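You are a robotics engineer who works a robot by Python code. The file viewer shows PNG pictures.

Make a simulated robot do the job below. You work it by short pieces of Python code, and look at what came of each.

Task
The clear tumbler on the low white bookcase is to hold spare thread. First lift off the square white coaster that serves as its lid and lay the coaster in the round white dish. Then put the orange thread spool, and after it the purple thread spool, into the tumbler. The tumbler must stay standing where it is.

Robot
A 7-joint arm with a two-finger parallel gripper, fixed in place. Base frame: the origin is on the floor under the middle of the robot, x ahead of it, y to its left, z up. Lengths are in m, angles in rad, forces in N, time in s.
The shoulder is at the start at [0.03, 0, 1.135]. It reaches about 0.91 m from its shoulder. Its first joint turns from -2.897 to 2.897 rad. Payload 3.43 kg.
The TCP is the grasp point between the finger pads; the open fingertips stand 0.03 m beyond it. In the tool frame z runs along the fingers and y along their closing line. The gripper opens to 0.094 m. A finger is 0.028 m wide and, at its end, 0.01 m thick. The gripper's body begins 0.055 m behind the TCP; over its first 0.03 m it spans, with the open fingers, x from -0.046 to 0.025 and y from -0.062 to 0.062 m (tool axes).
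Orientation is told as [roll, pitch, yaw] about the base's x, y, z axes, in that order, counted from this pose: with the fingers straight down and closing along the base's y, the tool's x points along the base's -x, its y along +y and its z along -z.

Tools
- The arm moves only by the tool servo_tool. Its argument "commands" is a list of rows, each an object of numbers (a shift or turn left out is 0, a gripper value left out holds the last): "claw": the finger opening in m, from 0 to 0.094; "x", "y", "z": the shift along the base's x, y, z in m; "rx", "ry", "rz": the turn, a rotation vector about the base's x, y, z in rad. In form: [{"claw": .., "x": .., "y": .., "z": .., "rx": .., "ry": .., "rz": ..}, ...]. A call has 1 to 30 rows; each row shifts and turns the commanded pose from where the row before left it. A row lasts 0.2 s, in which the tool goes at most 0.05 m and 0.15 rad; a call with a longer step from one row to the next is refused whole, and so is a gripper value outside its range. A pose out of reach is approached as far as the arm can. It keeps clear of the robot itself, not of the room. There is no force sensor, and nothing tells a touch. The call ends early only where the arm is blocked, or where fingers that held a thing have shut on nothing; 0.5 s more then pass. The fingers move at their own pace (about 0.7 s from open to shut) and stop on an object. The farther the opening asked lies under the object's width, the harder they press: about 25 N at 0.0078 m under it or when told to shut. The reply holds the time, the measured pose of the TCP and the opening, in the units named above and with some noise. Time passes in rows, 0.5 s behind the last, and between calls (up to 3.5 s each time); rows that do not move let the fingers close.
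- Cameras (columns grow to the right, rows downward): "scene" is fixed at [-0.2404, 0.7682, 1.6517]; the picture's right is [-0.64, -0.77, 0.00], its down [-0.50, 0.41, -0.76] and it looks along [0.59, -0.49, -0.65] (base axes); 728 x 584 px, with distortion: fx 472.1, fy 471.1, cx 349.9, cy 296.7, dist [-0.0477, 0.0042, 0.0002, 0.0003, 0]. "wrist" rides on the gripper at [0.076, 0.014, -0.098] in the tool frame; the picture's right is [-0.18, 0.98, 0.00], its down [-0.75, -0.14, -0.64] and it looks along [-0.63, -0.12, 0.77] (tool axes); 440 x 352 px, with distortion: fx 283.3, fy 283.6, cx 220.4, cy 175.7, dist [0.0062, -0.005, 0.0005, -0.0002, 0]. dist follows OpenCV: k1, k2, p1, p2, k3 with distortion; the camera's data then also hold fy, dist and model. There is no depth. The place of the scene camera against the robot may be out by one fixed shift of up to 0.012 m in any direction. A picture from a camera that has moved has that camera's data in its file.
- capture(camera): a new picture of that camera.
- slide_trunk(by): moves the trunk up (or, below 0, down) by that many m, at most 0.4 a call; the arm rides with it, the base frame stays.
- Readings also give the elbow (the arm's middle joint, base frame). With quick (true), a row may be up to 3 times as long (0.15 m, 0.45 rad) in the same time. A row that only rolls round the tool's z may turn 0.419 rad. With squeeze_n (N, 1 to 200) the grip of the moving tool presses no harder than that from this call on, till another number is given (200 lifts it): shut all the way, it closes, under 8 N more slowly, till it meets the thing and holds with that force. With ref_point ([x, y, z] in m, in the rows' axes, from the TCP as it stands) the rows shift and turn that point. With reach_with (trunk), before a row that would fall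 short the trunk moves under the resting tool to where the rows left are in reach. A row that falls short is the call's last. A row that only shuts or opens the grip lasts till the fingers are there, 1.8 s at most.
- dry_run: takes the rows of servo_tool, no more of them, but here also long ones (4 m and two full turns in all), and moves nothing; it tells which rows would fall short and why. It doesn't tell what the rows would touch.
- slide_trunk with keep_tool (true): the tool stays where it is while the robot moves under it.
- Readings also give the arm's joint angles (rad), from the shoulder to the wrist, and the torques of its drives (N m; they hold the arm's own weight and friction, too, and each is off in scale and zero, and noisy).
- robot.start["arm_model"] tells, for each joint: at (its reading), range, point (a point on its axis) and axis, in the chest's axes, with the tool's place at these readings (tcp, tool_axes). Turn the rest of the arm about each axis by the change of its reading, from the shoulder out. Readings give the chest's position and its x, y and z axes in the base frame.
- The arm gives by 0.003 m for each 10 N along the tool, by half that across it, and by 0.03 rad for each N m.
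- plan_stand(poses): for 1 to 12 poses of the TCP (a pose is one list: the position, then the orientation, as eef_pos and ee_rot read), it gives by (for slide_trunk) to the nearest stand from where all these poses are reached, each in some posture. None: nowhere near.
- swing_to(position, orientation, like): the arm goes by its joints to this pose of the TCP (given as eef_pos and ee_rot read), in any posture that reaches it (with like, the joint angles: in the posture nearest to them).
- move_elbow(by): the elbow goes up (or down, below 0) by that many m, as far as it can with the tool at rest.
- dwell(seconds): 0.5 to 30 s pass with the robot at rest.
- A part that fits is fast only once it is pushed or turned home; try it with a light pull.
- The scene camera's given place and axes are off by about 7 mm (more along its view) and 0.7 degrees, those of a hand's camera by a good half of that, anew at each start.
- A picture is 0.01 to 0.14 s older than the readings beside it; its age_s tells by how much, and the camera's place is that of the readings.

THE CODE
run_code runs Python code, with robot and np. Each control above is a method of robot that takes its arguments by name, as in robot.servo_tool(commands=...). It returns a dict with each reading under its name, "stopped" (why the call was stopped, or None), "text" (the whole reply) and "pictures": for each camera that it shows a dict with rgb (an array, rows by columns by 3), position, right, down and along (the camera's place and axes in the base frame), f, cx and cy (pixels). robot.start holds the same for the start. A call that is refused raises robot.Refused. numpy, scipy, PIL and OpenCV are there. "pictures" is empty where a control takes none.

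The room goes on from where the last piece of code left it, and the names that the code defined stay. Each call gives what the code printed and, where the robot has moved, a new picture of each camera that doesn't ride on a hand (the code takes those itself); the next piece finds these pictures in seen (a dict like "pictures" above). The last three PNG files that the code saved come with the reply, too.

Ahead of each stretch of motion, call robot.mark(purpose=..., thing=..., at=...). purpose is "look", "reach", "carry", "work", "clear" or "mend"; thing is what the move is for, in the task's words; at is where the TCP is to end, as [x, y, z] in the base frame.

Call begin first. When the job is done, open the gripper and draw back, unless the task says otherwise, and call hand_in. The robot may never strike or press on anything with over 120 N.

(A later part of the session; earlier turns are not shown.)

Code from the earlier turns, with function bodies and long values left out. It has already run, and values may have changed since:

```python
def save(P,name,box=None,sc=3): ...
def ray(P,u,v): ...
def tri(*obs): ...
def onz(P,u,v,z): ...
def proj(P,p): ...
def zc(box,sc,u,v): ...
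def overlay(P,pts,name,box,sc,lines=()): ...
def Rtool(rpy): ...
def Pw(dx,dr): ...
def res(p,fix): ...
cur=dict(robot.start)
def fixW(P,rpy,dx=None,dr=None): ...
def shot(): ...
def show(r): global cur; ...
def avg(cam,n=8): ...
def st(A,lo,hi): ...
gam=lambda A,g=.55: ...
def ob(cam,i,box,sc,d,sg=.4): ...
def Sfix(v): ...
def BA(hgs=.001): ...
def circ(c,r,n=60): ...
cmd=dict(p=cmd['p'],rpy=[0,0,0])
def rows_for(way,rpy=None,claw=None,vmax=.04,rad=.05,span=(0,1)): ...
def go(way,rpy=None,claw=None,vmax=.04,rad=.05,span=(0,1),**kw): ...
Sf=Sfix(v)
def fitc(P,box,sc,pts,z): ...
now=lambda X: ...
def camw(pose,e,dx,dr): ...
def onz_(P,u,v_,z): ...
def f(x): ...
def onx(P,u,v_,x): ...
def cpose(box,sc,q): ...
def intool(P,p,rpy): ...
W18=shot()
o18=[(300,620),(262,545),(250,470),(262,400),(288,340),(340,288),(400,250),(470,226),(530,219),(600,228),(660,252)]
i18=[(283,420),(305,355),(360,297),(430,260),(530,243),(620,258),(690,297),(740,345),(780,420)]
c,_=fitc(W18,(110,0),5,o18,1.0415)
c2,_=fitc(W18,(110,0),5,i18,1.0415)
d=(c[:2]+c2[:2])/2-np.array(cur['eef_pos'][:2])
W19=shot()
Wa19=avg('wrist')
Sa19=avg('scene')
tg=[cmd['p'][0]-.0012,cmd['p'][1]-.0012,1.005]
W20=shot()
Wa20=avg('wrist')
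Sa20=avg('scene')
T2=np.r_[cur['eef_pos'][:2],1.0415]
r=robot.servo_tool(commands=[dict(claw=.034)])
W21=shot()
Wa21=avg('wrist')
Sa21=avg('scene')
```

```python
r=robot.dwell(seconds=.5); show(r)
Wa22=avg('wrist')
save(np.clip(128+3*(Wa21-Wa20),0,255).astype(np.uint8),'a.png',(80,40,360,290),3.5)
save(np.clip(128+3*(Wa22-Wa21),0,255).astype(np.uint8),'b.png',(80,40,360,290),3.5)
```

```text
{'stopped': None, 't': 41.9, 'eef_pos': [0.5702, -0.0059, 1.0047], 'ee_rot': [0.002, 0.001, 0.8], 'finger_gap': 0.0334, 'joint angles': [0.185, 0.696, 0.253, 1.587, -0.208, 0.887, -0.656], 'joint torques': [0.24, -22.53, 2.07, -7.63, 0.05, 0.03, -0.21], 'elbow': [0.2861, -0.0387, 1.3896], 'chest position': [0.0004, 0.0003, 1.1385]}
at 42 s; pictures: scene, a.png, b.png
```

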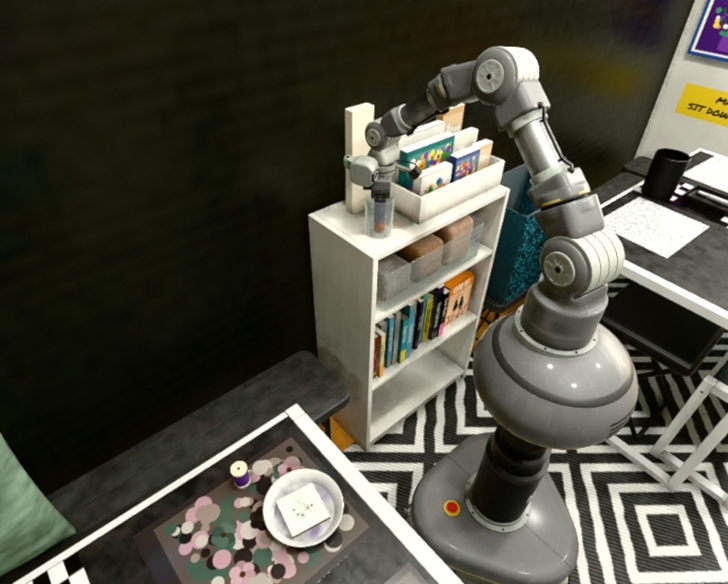

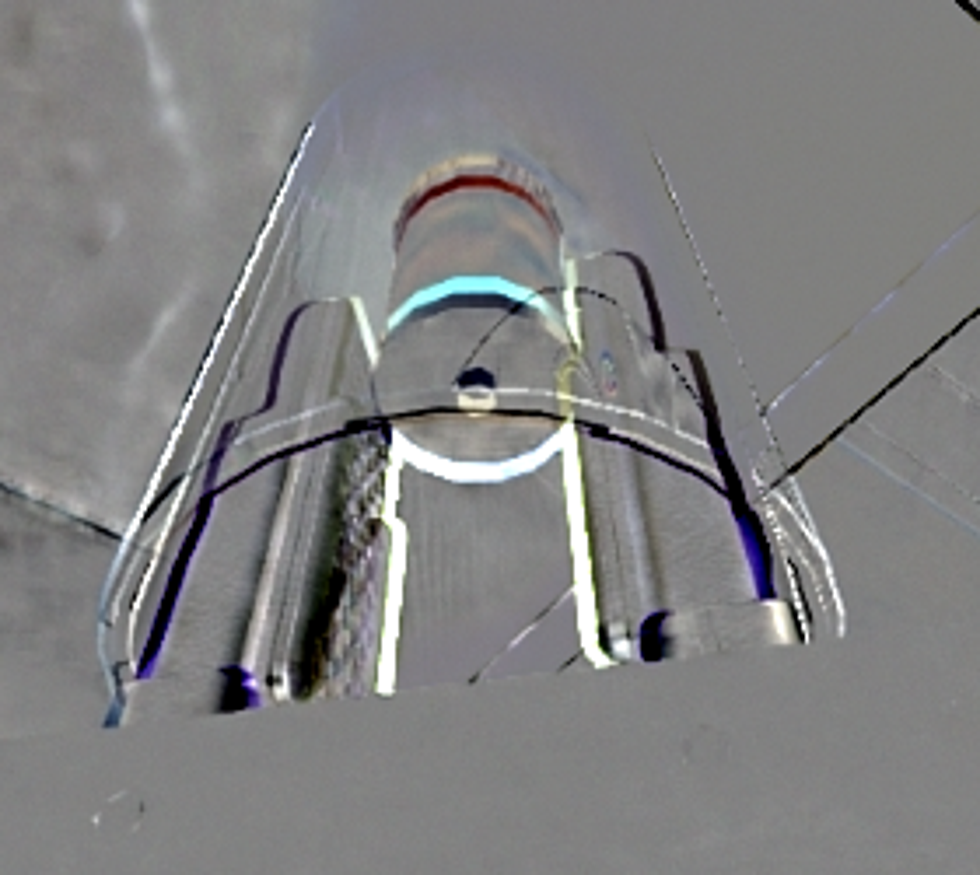

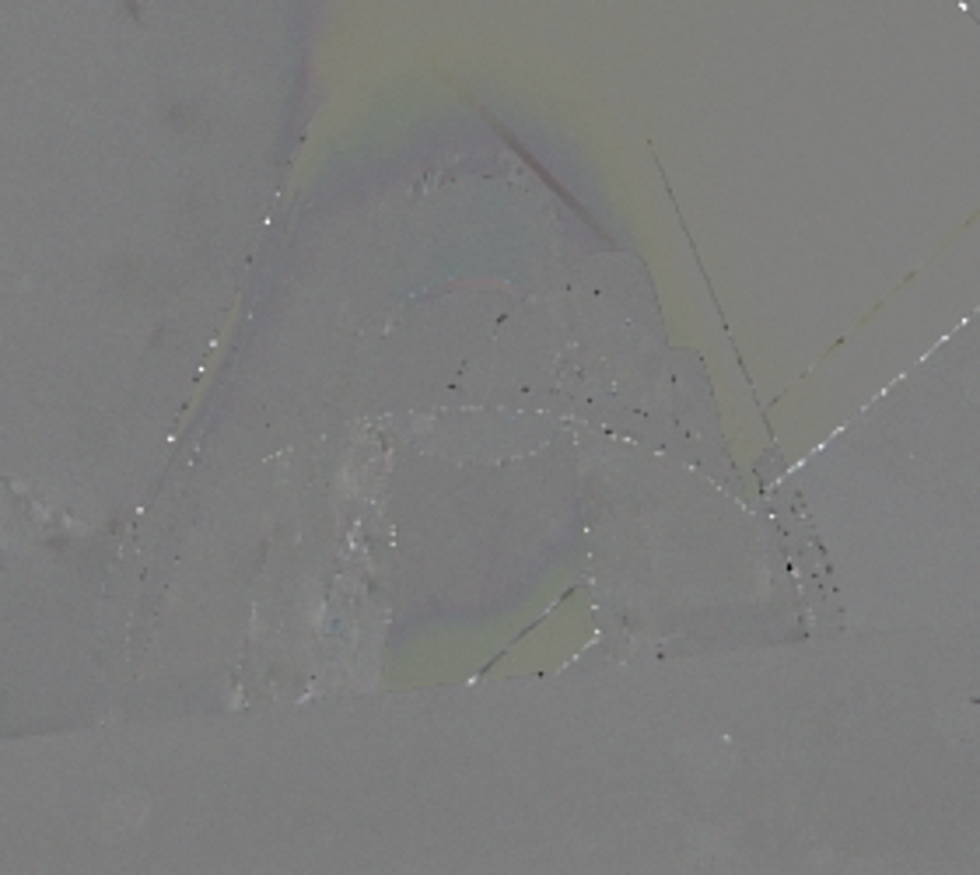

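```python
robot.mark(purpose='clear',thing='orange thread spool',at=[float(cmd['p'][0]),float(cmd['p'][1]),1.12])
r=go([cmd['p']+[0,0,.004]],vmax=.004)
W23=shot(); Wa23=avg('wrist'); Sa23=avg('scene')
overlay(dict(W23,rgb=gam(Wa23,1.2)),[],'a.png',(80,40,360,290),4,[circ(T2,.0394)])
save(np.hstack([gam(Sa21,1)[170:245,350:410],gam(Sa23,1)[170:245,350:410]]),'b.png',None,10)
```

```text
2 rows; cmd {'p': array([ 0.5703, -0.0058,  1.009 ]), 'rpy': [0, 0, 0.8]}
{'stopped': None, 't': 42.6, 'eef_pos': [0.57, -0.0049, 1.0069], 'ee_rot': [0.0, 0.001, 0.8], 'finger_gap': 0.0334, 'joint angles': [0.185, 0.693, 0.253, 1.583, -0.206, 0.894, -0.658], 'joint torques': [0.33, -22.98, 2.06, -7.9, 0.15, 0.12, -0.25], 'elbow': [0.2867, -0.0384, 1.3902], 'chest position': [0.0004, 0.0003, 1.1385]}
at 43 s; pictures: scene, a.png, b.png
```

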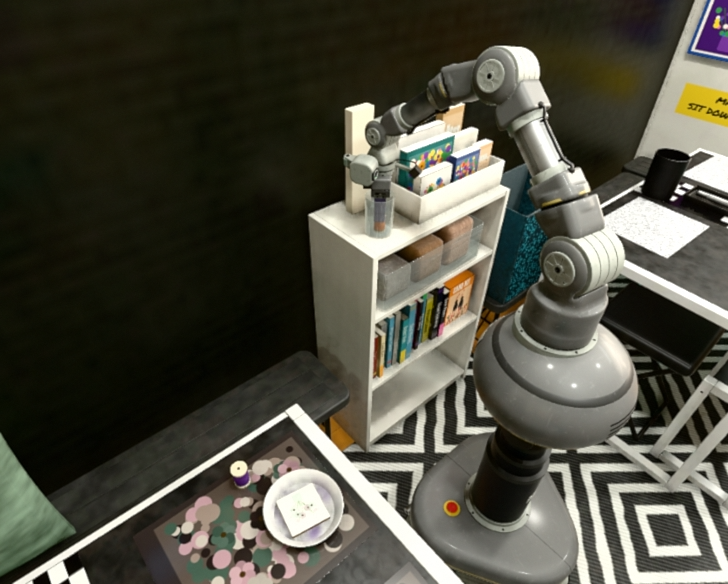

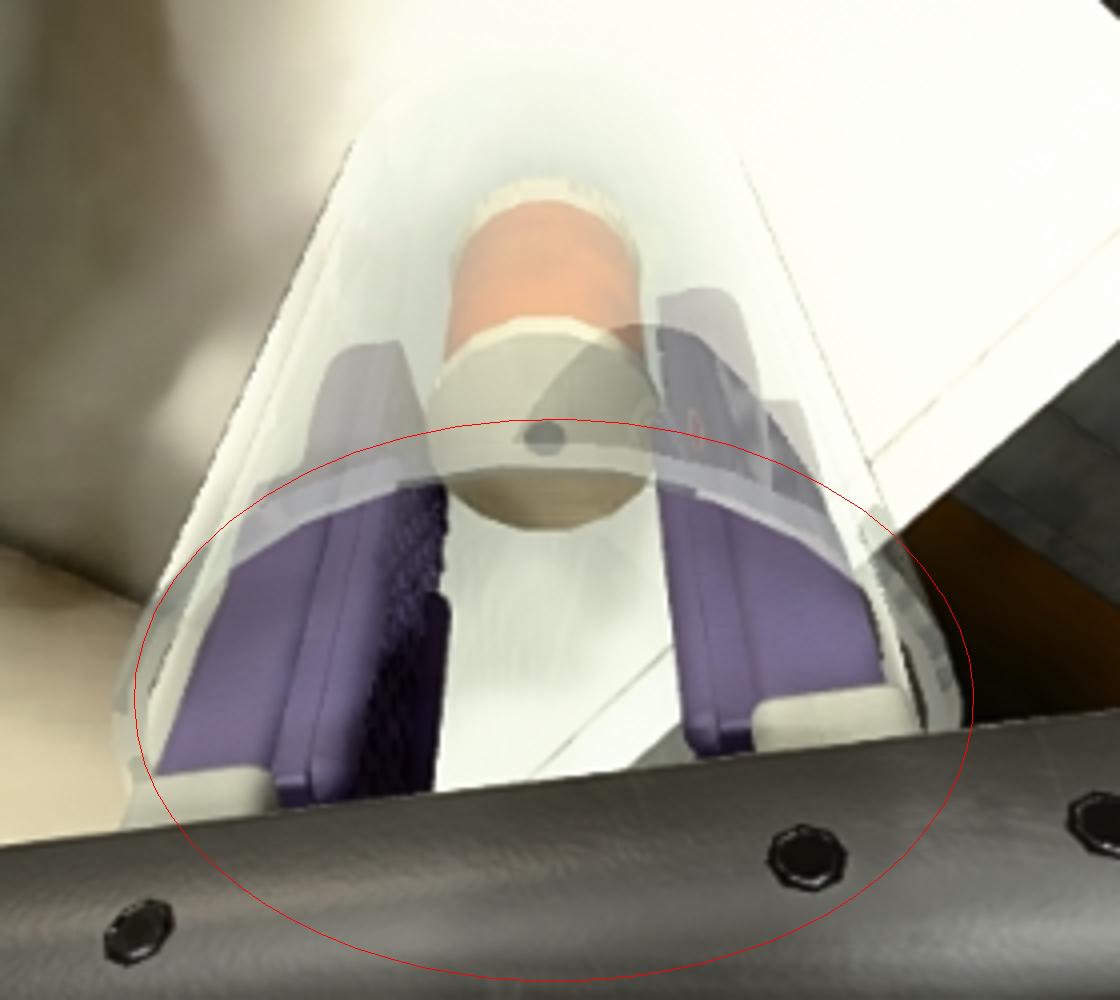

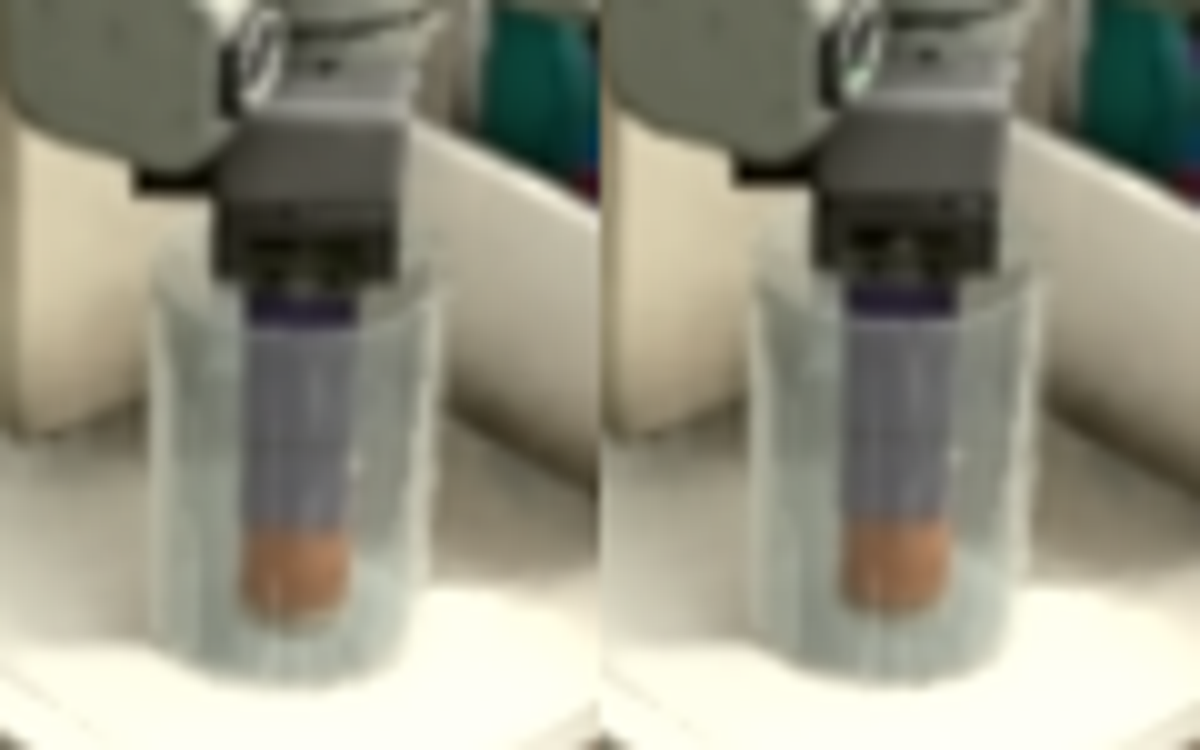

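```python
robot.mark(purpose='mend',thing='clear tumbler',at=[.5703,-.0058,1.0045])
r=go([[.5703,-.0058,1.0045]],vmax=.004)
r=robot.servo_tool(commands=[dict(claw=.029)]); show(r)
r=robot.servo_tool(commands=[dict(claw=.0322)]); show(r)
W24=shot(); Wa24=avg('wrist'); Sa24=avg('scene')
overlay(dict(W24,rgb=gam(Wa24,1.2)),[],'a.png',(80,40,360,290),4,[circ(T2,.0394)])
save(np.hstack([gam(Sa21,1)[170:245,350:410],gam(Sa24,1)[170:245,350:410]]),'b.png',None,10)
```

```text
2 rows; cmd {'p': array([ 0.5703, -0.0058,  1.0045]), 'rpy': [0, 0, 0.8]}
{'stopped': None, 't': 43.3, 'eef_pos': [0.5702, -0.0052, 1.0037], 'ee_rot': [0.0, 0.001, 0.8], 'finger_gap': 0.0334, 'joint angles': [0.183, 0.698, 0.251, 1.585, -0.208, 0.887, -0.656], 'joint torques': [-0.18, -21.8, 2.29, -6.49, 0.22, 0.18, -0.22], 'elbow': [0.2881, -0.0386, 1.3906], 'chest position': [0.0003, 0.0003, 1.1385]}
{'stopped': None, 't': 44.1, 'eef_pos': [0.5701, -0.005, 1.0035], 'ee_rot': [0.001, 0.002, 0.799], 'finger_gap': 0.0307, 'joint angles': [0.183, 0.7, 0.251, 1.585, -0.208, 0.887, -0.656], 'joint torques': [-0.17, -20.76, 2.0, -7.24, 0.09, -0.06, -0.22], 'elbow': [0.2897, -0.0362, 1.3897], 'chest position': [0.0001, 0.0003, 1.1385]}
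{'stopped': None, 't': 44.5, 'eef_pos': [0.5701, -0.005, 1.0035], 'ee_rot': [0.002, 0.002, 0.8], 'finger_gap': 0.0307, 'joint angles': [0.183, 0.7, 0.251, 1.585, -0.208, 0.887, -0.656], 'joint torques': [-0.09, -20.97, 1.93, -6.79, 0.12, -0.05, -0.24], 'elbow': [0.2879, -0.0399, 1.3896], 'chest position': [0.0001, 0.0003, 1.1385]}
at 45 s; pictures: scene, a.png, b.png
```

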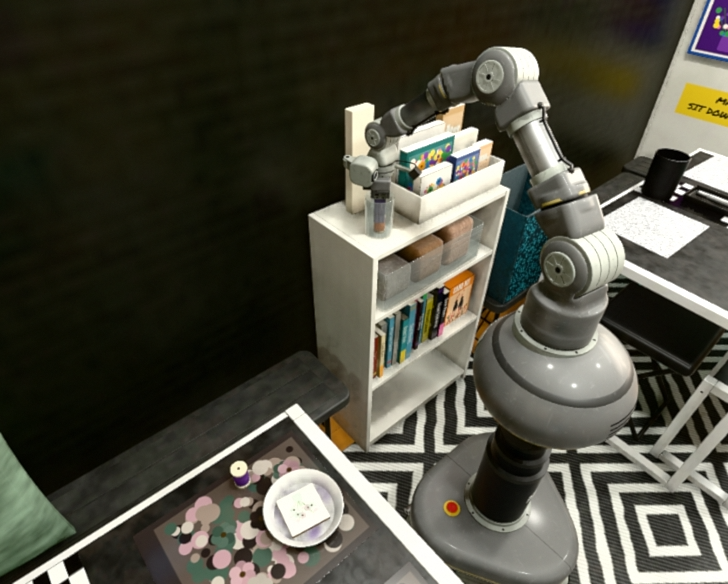

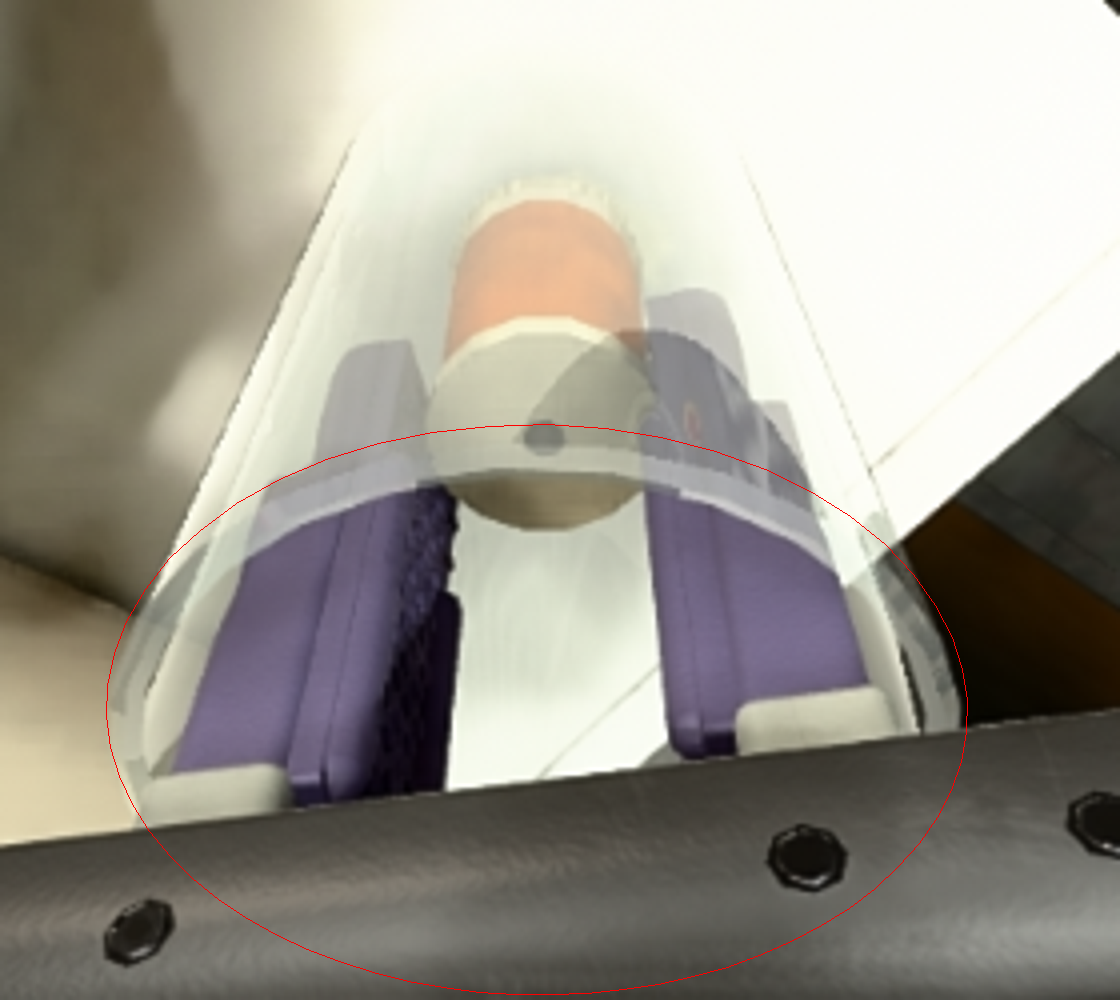

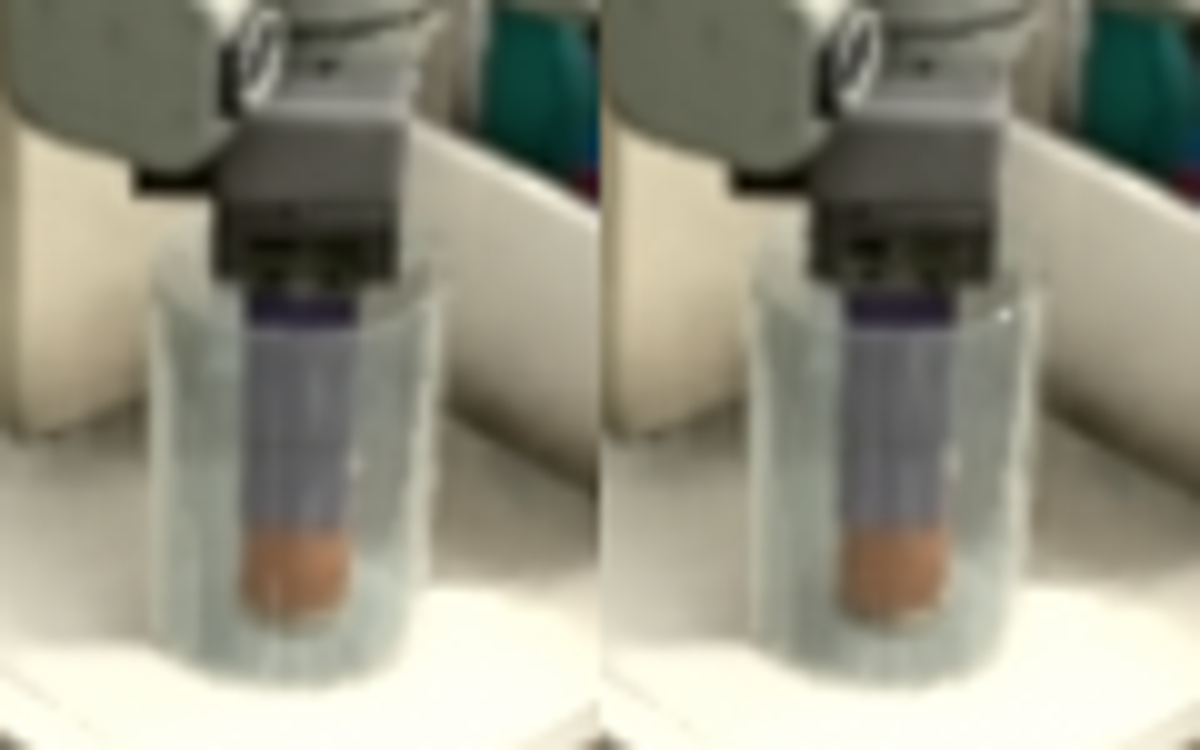

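```python
robot.mark(purpose='mend',thing='orange thread spool',at=[.5703,-.0058,1.0045])
r=robot.servo_tool(commands=[dict(claw=.0215)],squeeze_n=26); show(r); print(r['text'])
g_=r['finger_gap']
if g_<=.0299:
    r=robot.servo_tool(commands=[dict(claw=g_+.0029)]); show(r)
```

```text
{'stopped': None, 't': 45.3, 'eef_pos': [0.5703, -0.005, 1.0035], 'ee_rot': [0.004, 0.002, 0.8], 'finger_gap': 0.03, 'joint angles': [0.183, 0.7, 0.253, 1.583, -0.208, 0.888, -0.656], 'joint torques': [-0.06, -22.12, 1.89, -7.29, 0.1, -0.06, -0.26], 'elbow': [0.2879, -0.0399, 1.3896], 'chest position': [0.0003, 0.0003, 1.1385]}
t: 45.3
eef_pos: [0.5703, -0.005, 1.0035]
ee_rot: [0.004, 0.002, 0.8]
finger_gap: 0.03
joint angles: [0.183, 0.7, 0.253, 1.583, -0.208, 0.888, -0.656]
joint torques: [-0.06, -22.12, 1.89, -7.29, 0.1, -0.06, -0.26]
elbow: [0.2879, -0.0399, 1.3896]
joints allow a turn about the tool's z of: [4.538, -2.967]
trunk travel left (down, up): [-0.145, 0.445]
chest position: [0.0003, 0.0003, 1.1385]
chest axes: [[1.0, 0.0, -0.0002], [0.0, 1.0, 0.0], [0.0002, 0.0, 1.0]]
at 45 s; pictures: scene
```

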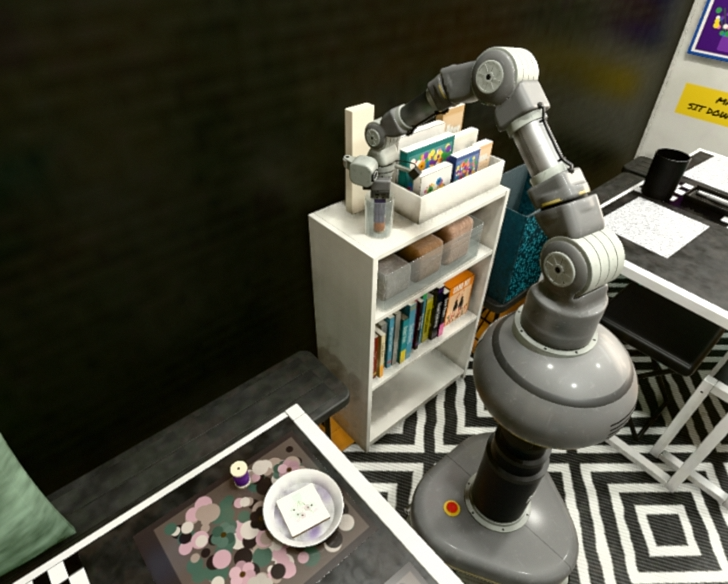

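```python
robot.mark(purpose='clear',thing='orange thread spool',at=[.5703,-.0058,1.12])
r=robot.servo_tool(commands=[dict(claw=.0326)]); show(r)
if .0315<r['finger_gap']<=.0331:
    r=go([[.5703,-.0058,1.009]],vmax=.004)
W25=shot(); Wa25=avg('wrist'); Sa25=avg('scene')
overlay(dict(W25,rgb=gam(Wa25,1.2)),[],'a.png',(80,40,360,290),4,[circ(T2,.0394)])
save(np.hstack([gam(Sa24,1)[170:245,350:410],gam(Sa25,1)[170:245,350:410]]),'b.png',None,10)
```

```text
{'stopped': None, 't': 46.1, 'eef_pos': [0.5706, -0.0071, 1.0031], 'ee_rot': [0.004, 0.002, 0.8], 'finger_gap': 0.0325, 'joint angles': [0.185, 0.698, 0.253, 1.585, -0.208, 0.887, -0.658], 'joint torques': [-0.27, -21.99, 2.02, -7.77, 0.12, 0.13, -0.27], 'elbow': [0.2879, -0.0399, 1.3896], 'chest position': [0.0003, 0.0003, 1.1385]}
2 rows; cmd {'p': array([ 0.5703, -0.0058,  1.009 ]), 'rpy': [0, 0, 0.8]}
{'stopped': None, 't': 46.9, 'eef_pos': [0.5706, -0.0069, 1.0068], 'ee_rot': [0.004, 0.002, 0.8], 'finger_gap': 0.0325, 'joint angles': [0.185, 0.695, 0.253, 1.581, -0.206, 0.895, -0.66], 'joint torques': [0.01, -23.09, 2.24, -8.0, 0.22, 0.14, -0.27], 'elbow': [0.2896, -0.0382, 1.3925], 'chest position': [0.0004, 0.0003, 1.1385]}
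at 47 s; pictures: scene, a.png, b.png
```

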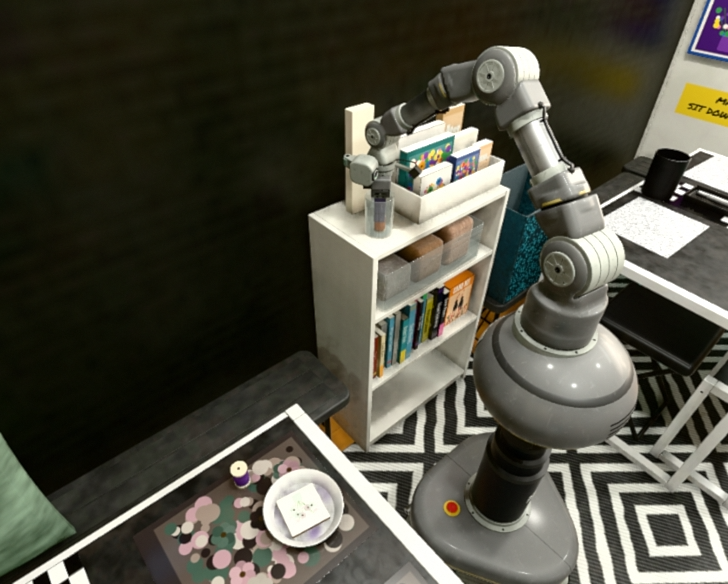

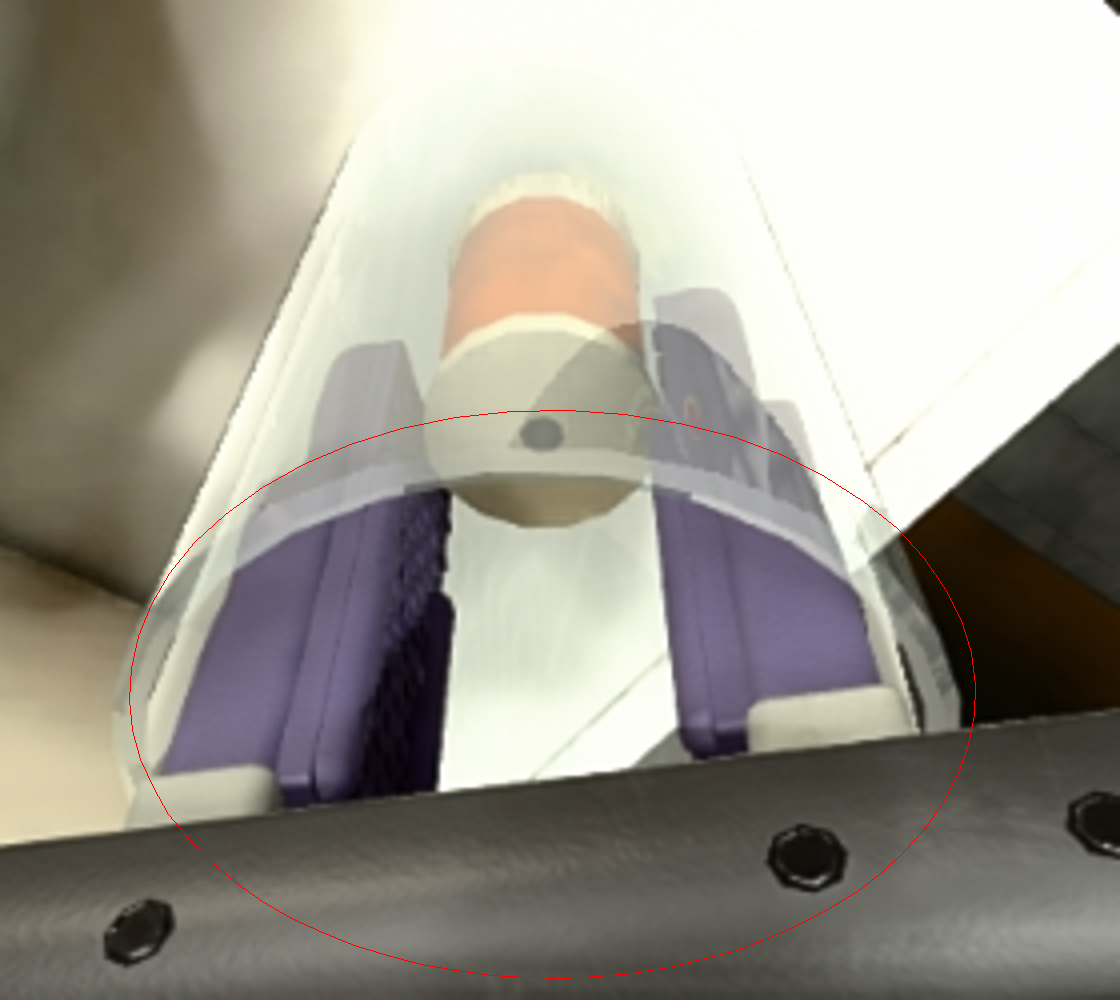

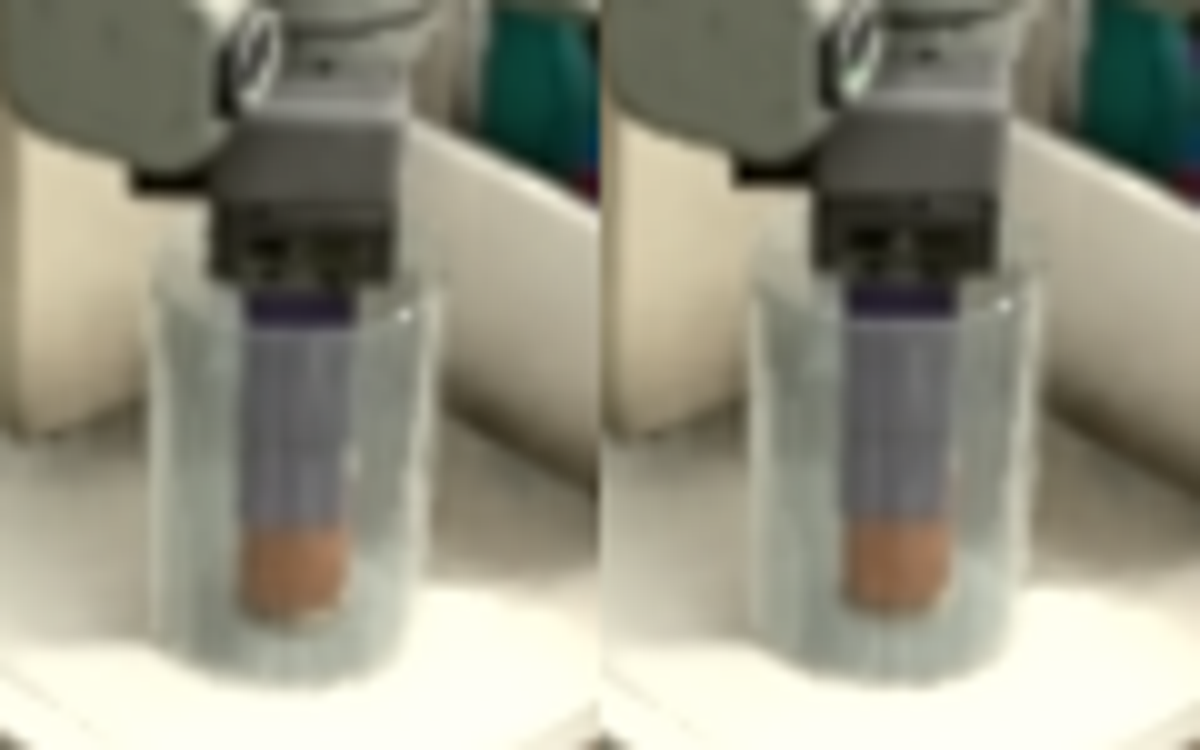

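```python
robot.mark(purpose='mend',thing='orange thread spool',at=[.571,-.005,1.018])
r=go([[.5703,-.0058,1.0045]],vmax=.004)
r=robot.servo_tool(commands=[dict(claw=.025)],squeeze_n=15); show(r)
assert r['finger_gap']<.0308
r=go([[.5708,-.0052,1.018]],vmax=.004)
W26=shot(); Wa26=avg('wrist'); Sa26=avg('scene')
overlay(dict(W26,rgb=gam(Wa26,1.2)),[],'a.png',(80,40,360,290),4,[circ(T2,.0394)])
save(np.hstack([gam(Sa19,1)[170:245,350:410],gam(Sa26,1)[170:245,350:410]]),'b.png',None,10)
```

```text
2 rows; cmd {'p': array([ 0.5703, -0.0058,  1.0045]), 'rpy': [0, 0, 0.8]}
{'stopped': None, 't': 47.6, 'eef_pos': [0.5702, -0.0055, 1.0046], 'ee_rot': [0.004, 0.002, 0.8], 'finger_gap': 0.0325, 'joint angles': [0.185, 0.7, 0.253, 1.581, -0.208, 0.89, -0.658], 'joint torques': [0.08, -21.4, 2.11, -7.22, 0.17, -0.06, -0.22], 'elbow': [0.2873, -0.0392, 1.3874], 'chest position': [0.0004, 0.0002, 1.1385]}
{'stopped': None, 't': 48.4, 'eef_pos': [0.5704, -0.0054, 1.0041], 'ee_rot': [0.004, 0.002, 0.8], 'finger_gap': 0.0303, 'joint angles': [0.183, 0.702, 0.253, 1.581, -0.208, 0.89, -0.658], 'joint torques': [-0.09, -21.42, 2.22, -7.73, 0.13, 0.09, -0.28], 'elbow': [0.2895, -0.0364, 1.3912], 'chest position': [0.0002, 0.0003, 1.1385]}
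6 rows; cmd {'p': array([ 0.5708, -0.0052,  1.018 ]), 'rpy': [0, 0, 0.8]}
{'stopped': None, 't': 50.0, 'eef_pos': [0.5715, -0.0045, 1.0169], 'ee_rot': [0.004, 0.002, 0.8], 'finger_gap': 0.0303, 'joint angles': [0.185, 0.681, 0.257, 1.573, -0.201, 0.918, -0.66], 'joint torques': [0.44, -22.3, 2.14, -7.65, 0.19, 0.06, -0.25], 'elbow': [0.2849, -0.0383, 1.3969], 'chest position': [0.0002, 0.0002, 1.1385]}
at 50 s; pictures: scene, a.png, b.png
```

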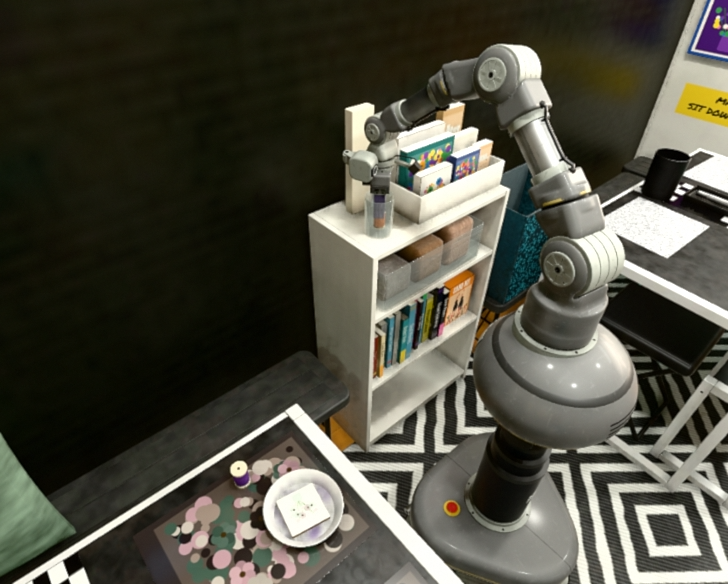

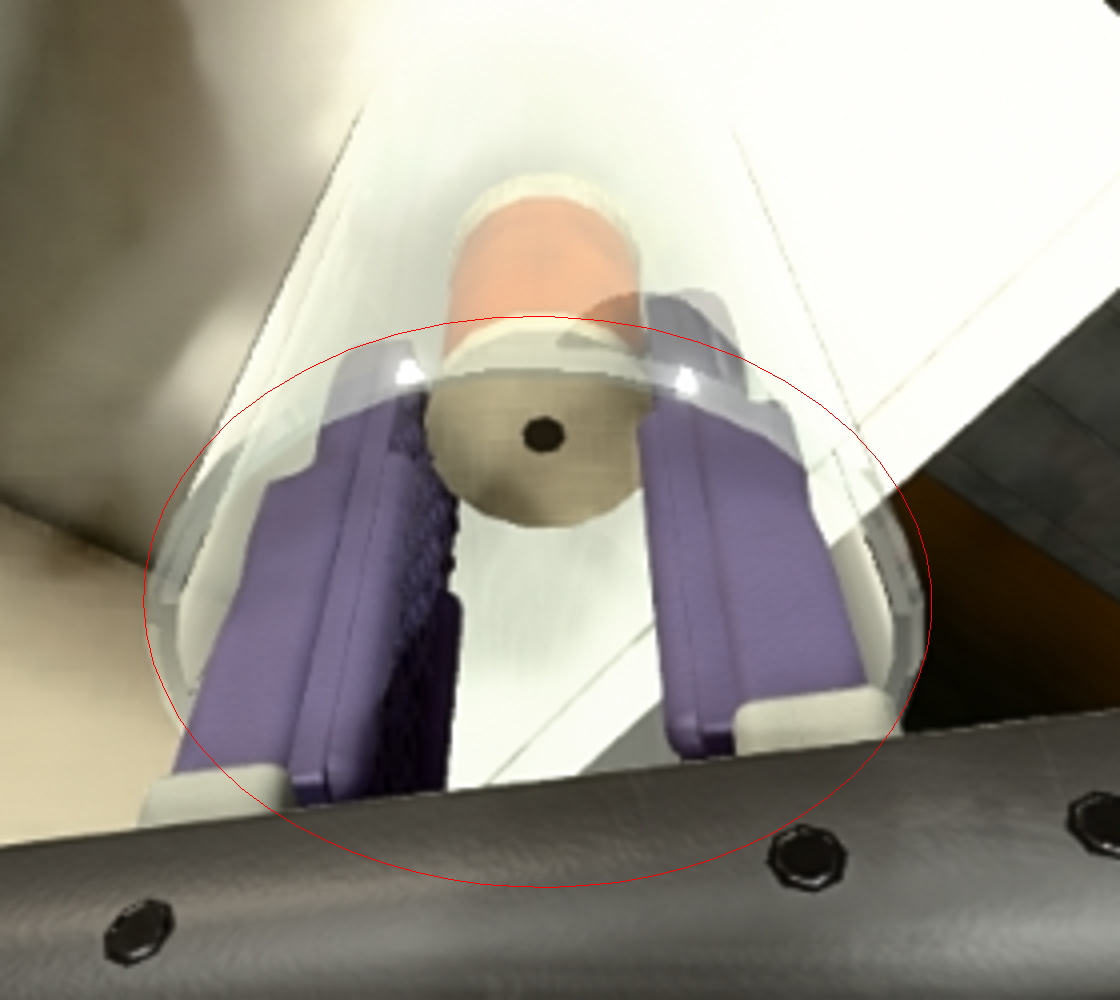

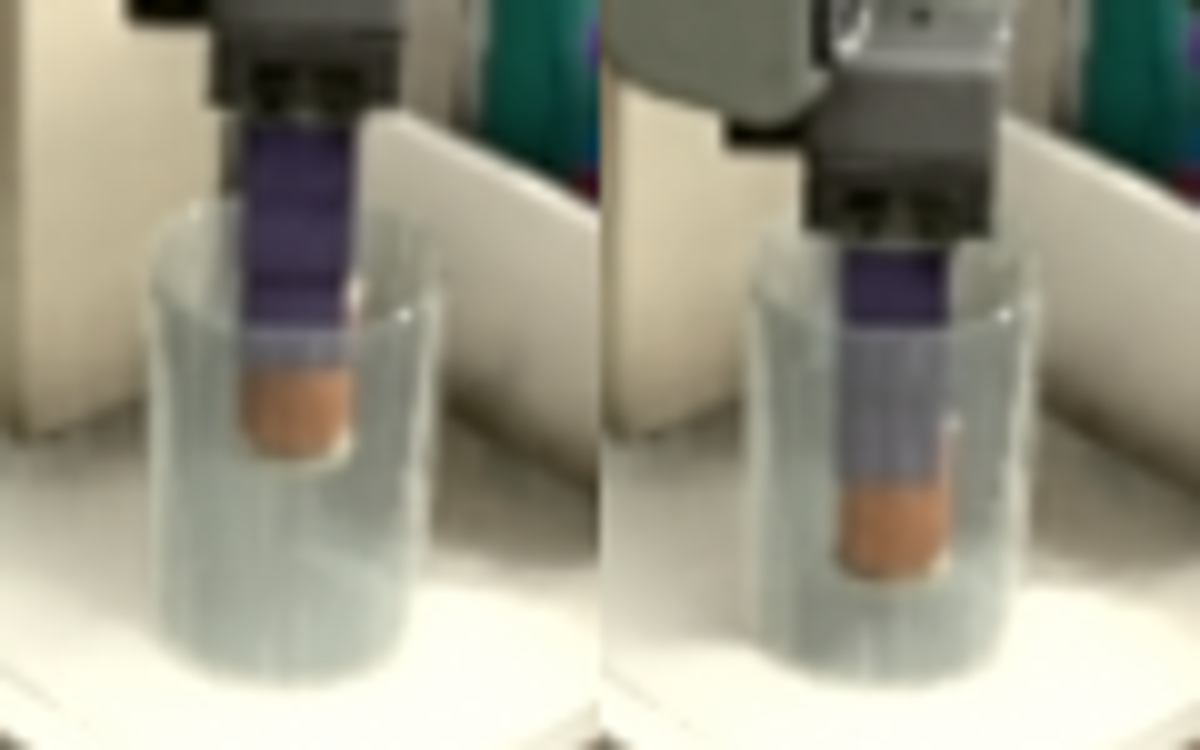

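```python
robot.mark(purpose='clear',thing='orange thread spool',at=[.571,-.005,1.018])
r=robot.servo_tool(commands=[dict(claw=.0333)]); show(r)
W27=shot()
r=robot.servo_tool(commands=[dict(claw=.024)]); show(r)
W28=shot(); Sa28=avg('scene')
save(np.hstack([W27['rgb'][40:260,100:330],W28['rgb'][40:260,100:330]]),'a.png',None,3)
save(np.hstack([gam(Sa19,1)[170:245,350:410],gam(Sa28,1)[170:245,350:410]]),'b.png',None,10)
```

```text
{'stopped': None, 't': 50.7, 'eef_pos': [0.5718, -0.0045, 1.0167], 'ee_rot': [0.006, 0.001, 0.801], 'finger_gap': 0.0329, 'joint angles': [0.185, 0.682, 0.257, 1.571, -0.201, 0.92, -0.66], 'joint torques': [-0.03, -22.14, 1.92, -7.86, 0.13, 0.07, -0.25], 'elbow': [0.2849, -0.0383, 1.3969], 'chest position': [0.0003, 0.0003, 1.1385]}
{'stopped': None, 't': 51.7, 'eef_pos': [0.5718, -0.0042, 1.0171], 'ee_rot': [0.003, 0.001, 0.8], 'finger_gap': 0.024, 'joint angles': [0.183, 0.681, 0.257, 1.573, -0.202, 0.916, -0.658], 'joint torques': [-0.35, -22.47, 2.09, -7.41, 0.15, 0.09, -0.19], 'elbow': [0.2849, -0.0383, 1.3969], 'chest position': [0.0004, 0.0002, 1.1385]}
at 52 s; pictures: scene, a.png, b.png
```

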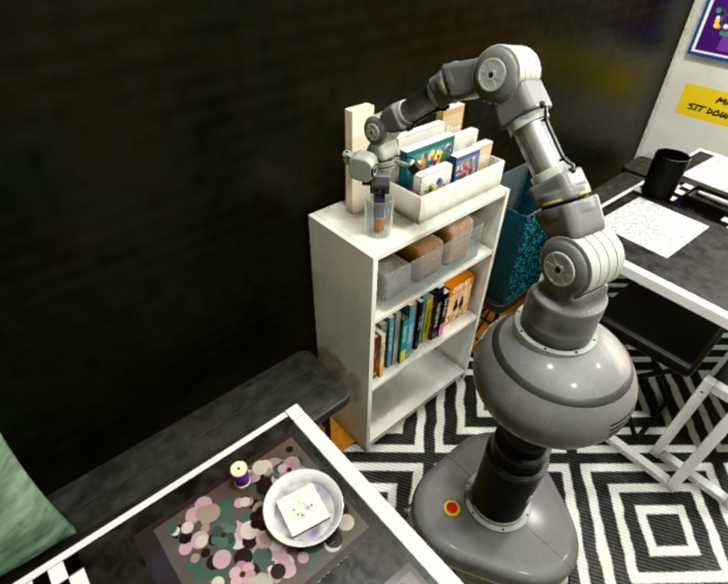

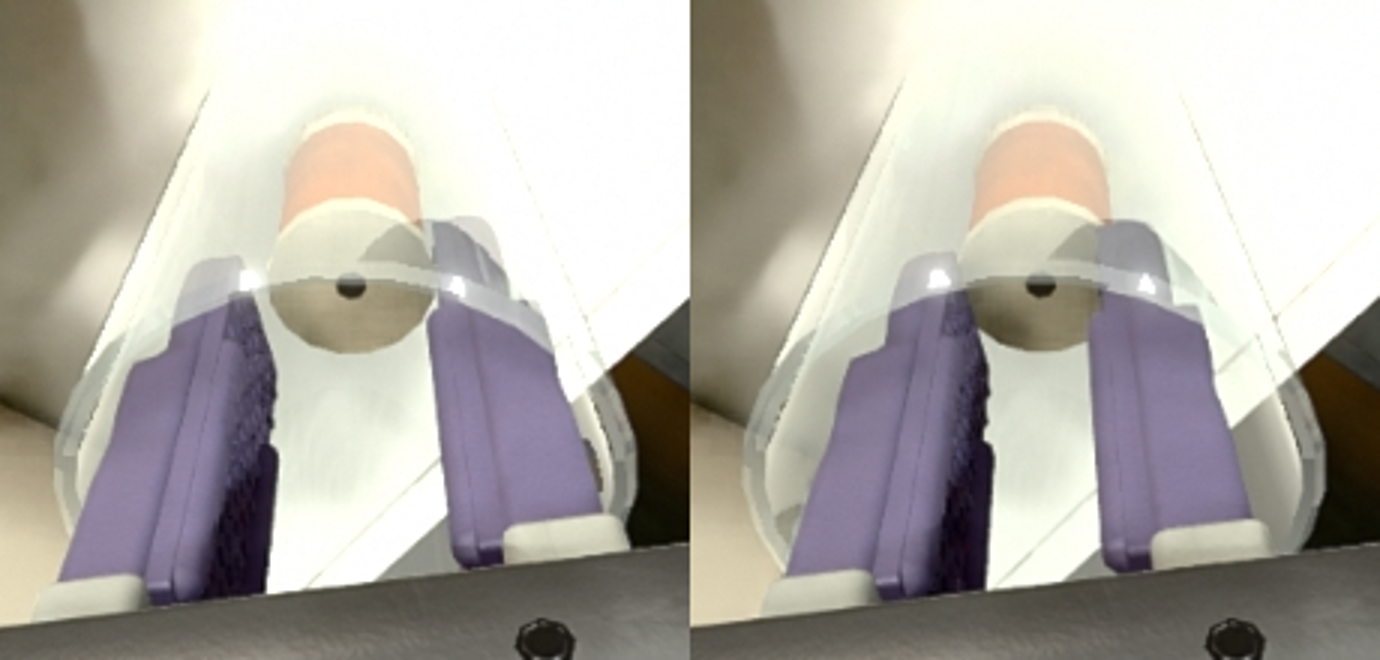

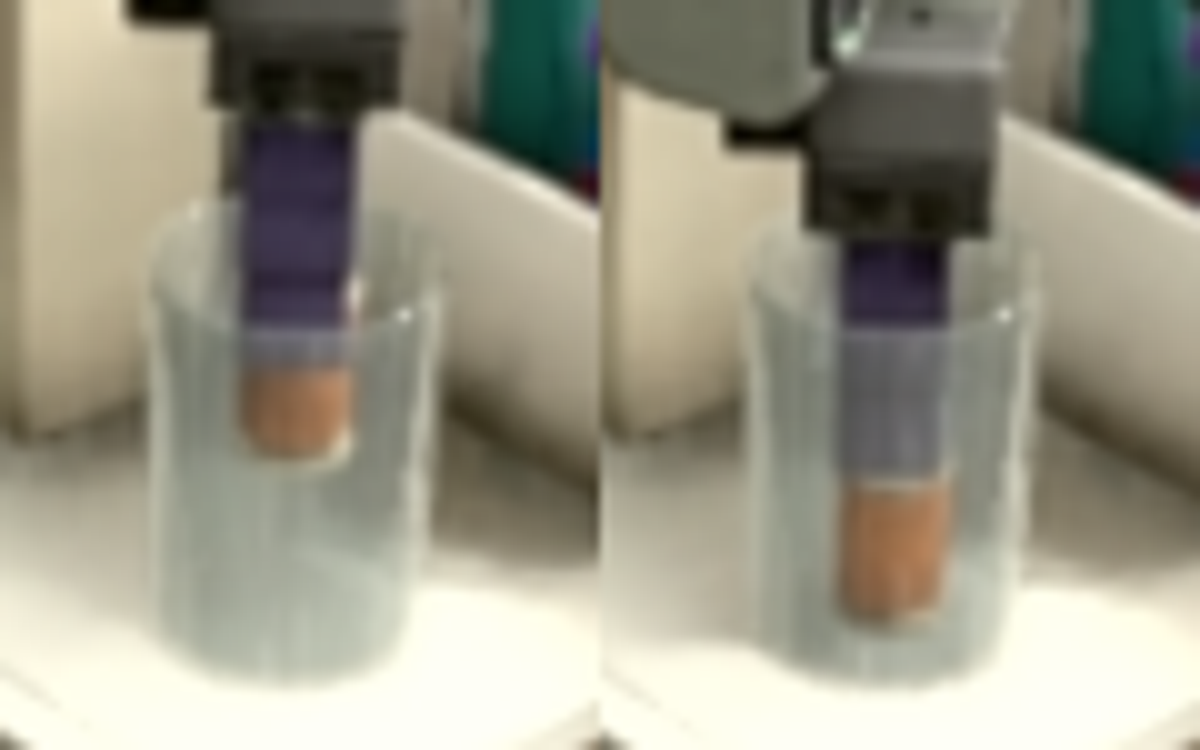

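```python
print([onz(W28,*zc((100,40),3,1041-690,285),z) for z in (.982,.984,.986)],cur['eef_pos'])
robot.mark(purpose='clear',thing='orange thread spool',at=[.5708,-.0055,1.095])
r=go([[.5708,-.0055,1.095]],vmax=.02)
W29=shot(); Sa29=avg('scene'); save(gam(W29['rgb'],1.4),'a.png',(110,0,330,200),5)
save(np.hstack([gam(Sa19,1)[170:245,350:410],gam(Sa29,1)[170:245,350:410]]),'b.png',None,10)
```

```text
[array([ 0.5717, -0.0044,  0.982 ]), array([ 0.5707, -0.0051,  0.984 ]), array([ 0.5697, -0.0058,  0.986 ])] [0.5718, -0.0042, 1.0171]
6 rows; cmd {'p': array([ 0.5708, -0.0055,  1.095 ]), 'rpy': [0, 0, 0.8]}
{'stopped': None, 't': 53.3, 'eef_pos': [0.5708, -0.005, 1.0937], 'ee_rot': [0.003, -0.001, 0.8], 'finger_gap': 0.024, 'joint angles': [0.195, 0.583, 0.276, 1.496, -0.169, 1.087, -0.684], 'joint torques': [-0.3, -20.76, 2.0, -8.71, 0.18, 0.14, -0.21], 'elbow': [0.2567, -0.0372, 1.4223], 'chest position': [0.0002, 0.0003, 1.1385]}
at 53 s; pictures: scene, a.png, b.png
```

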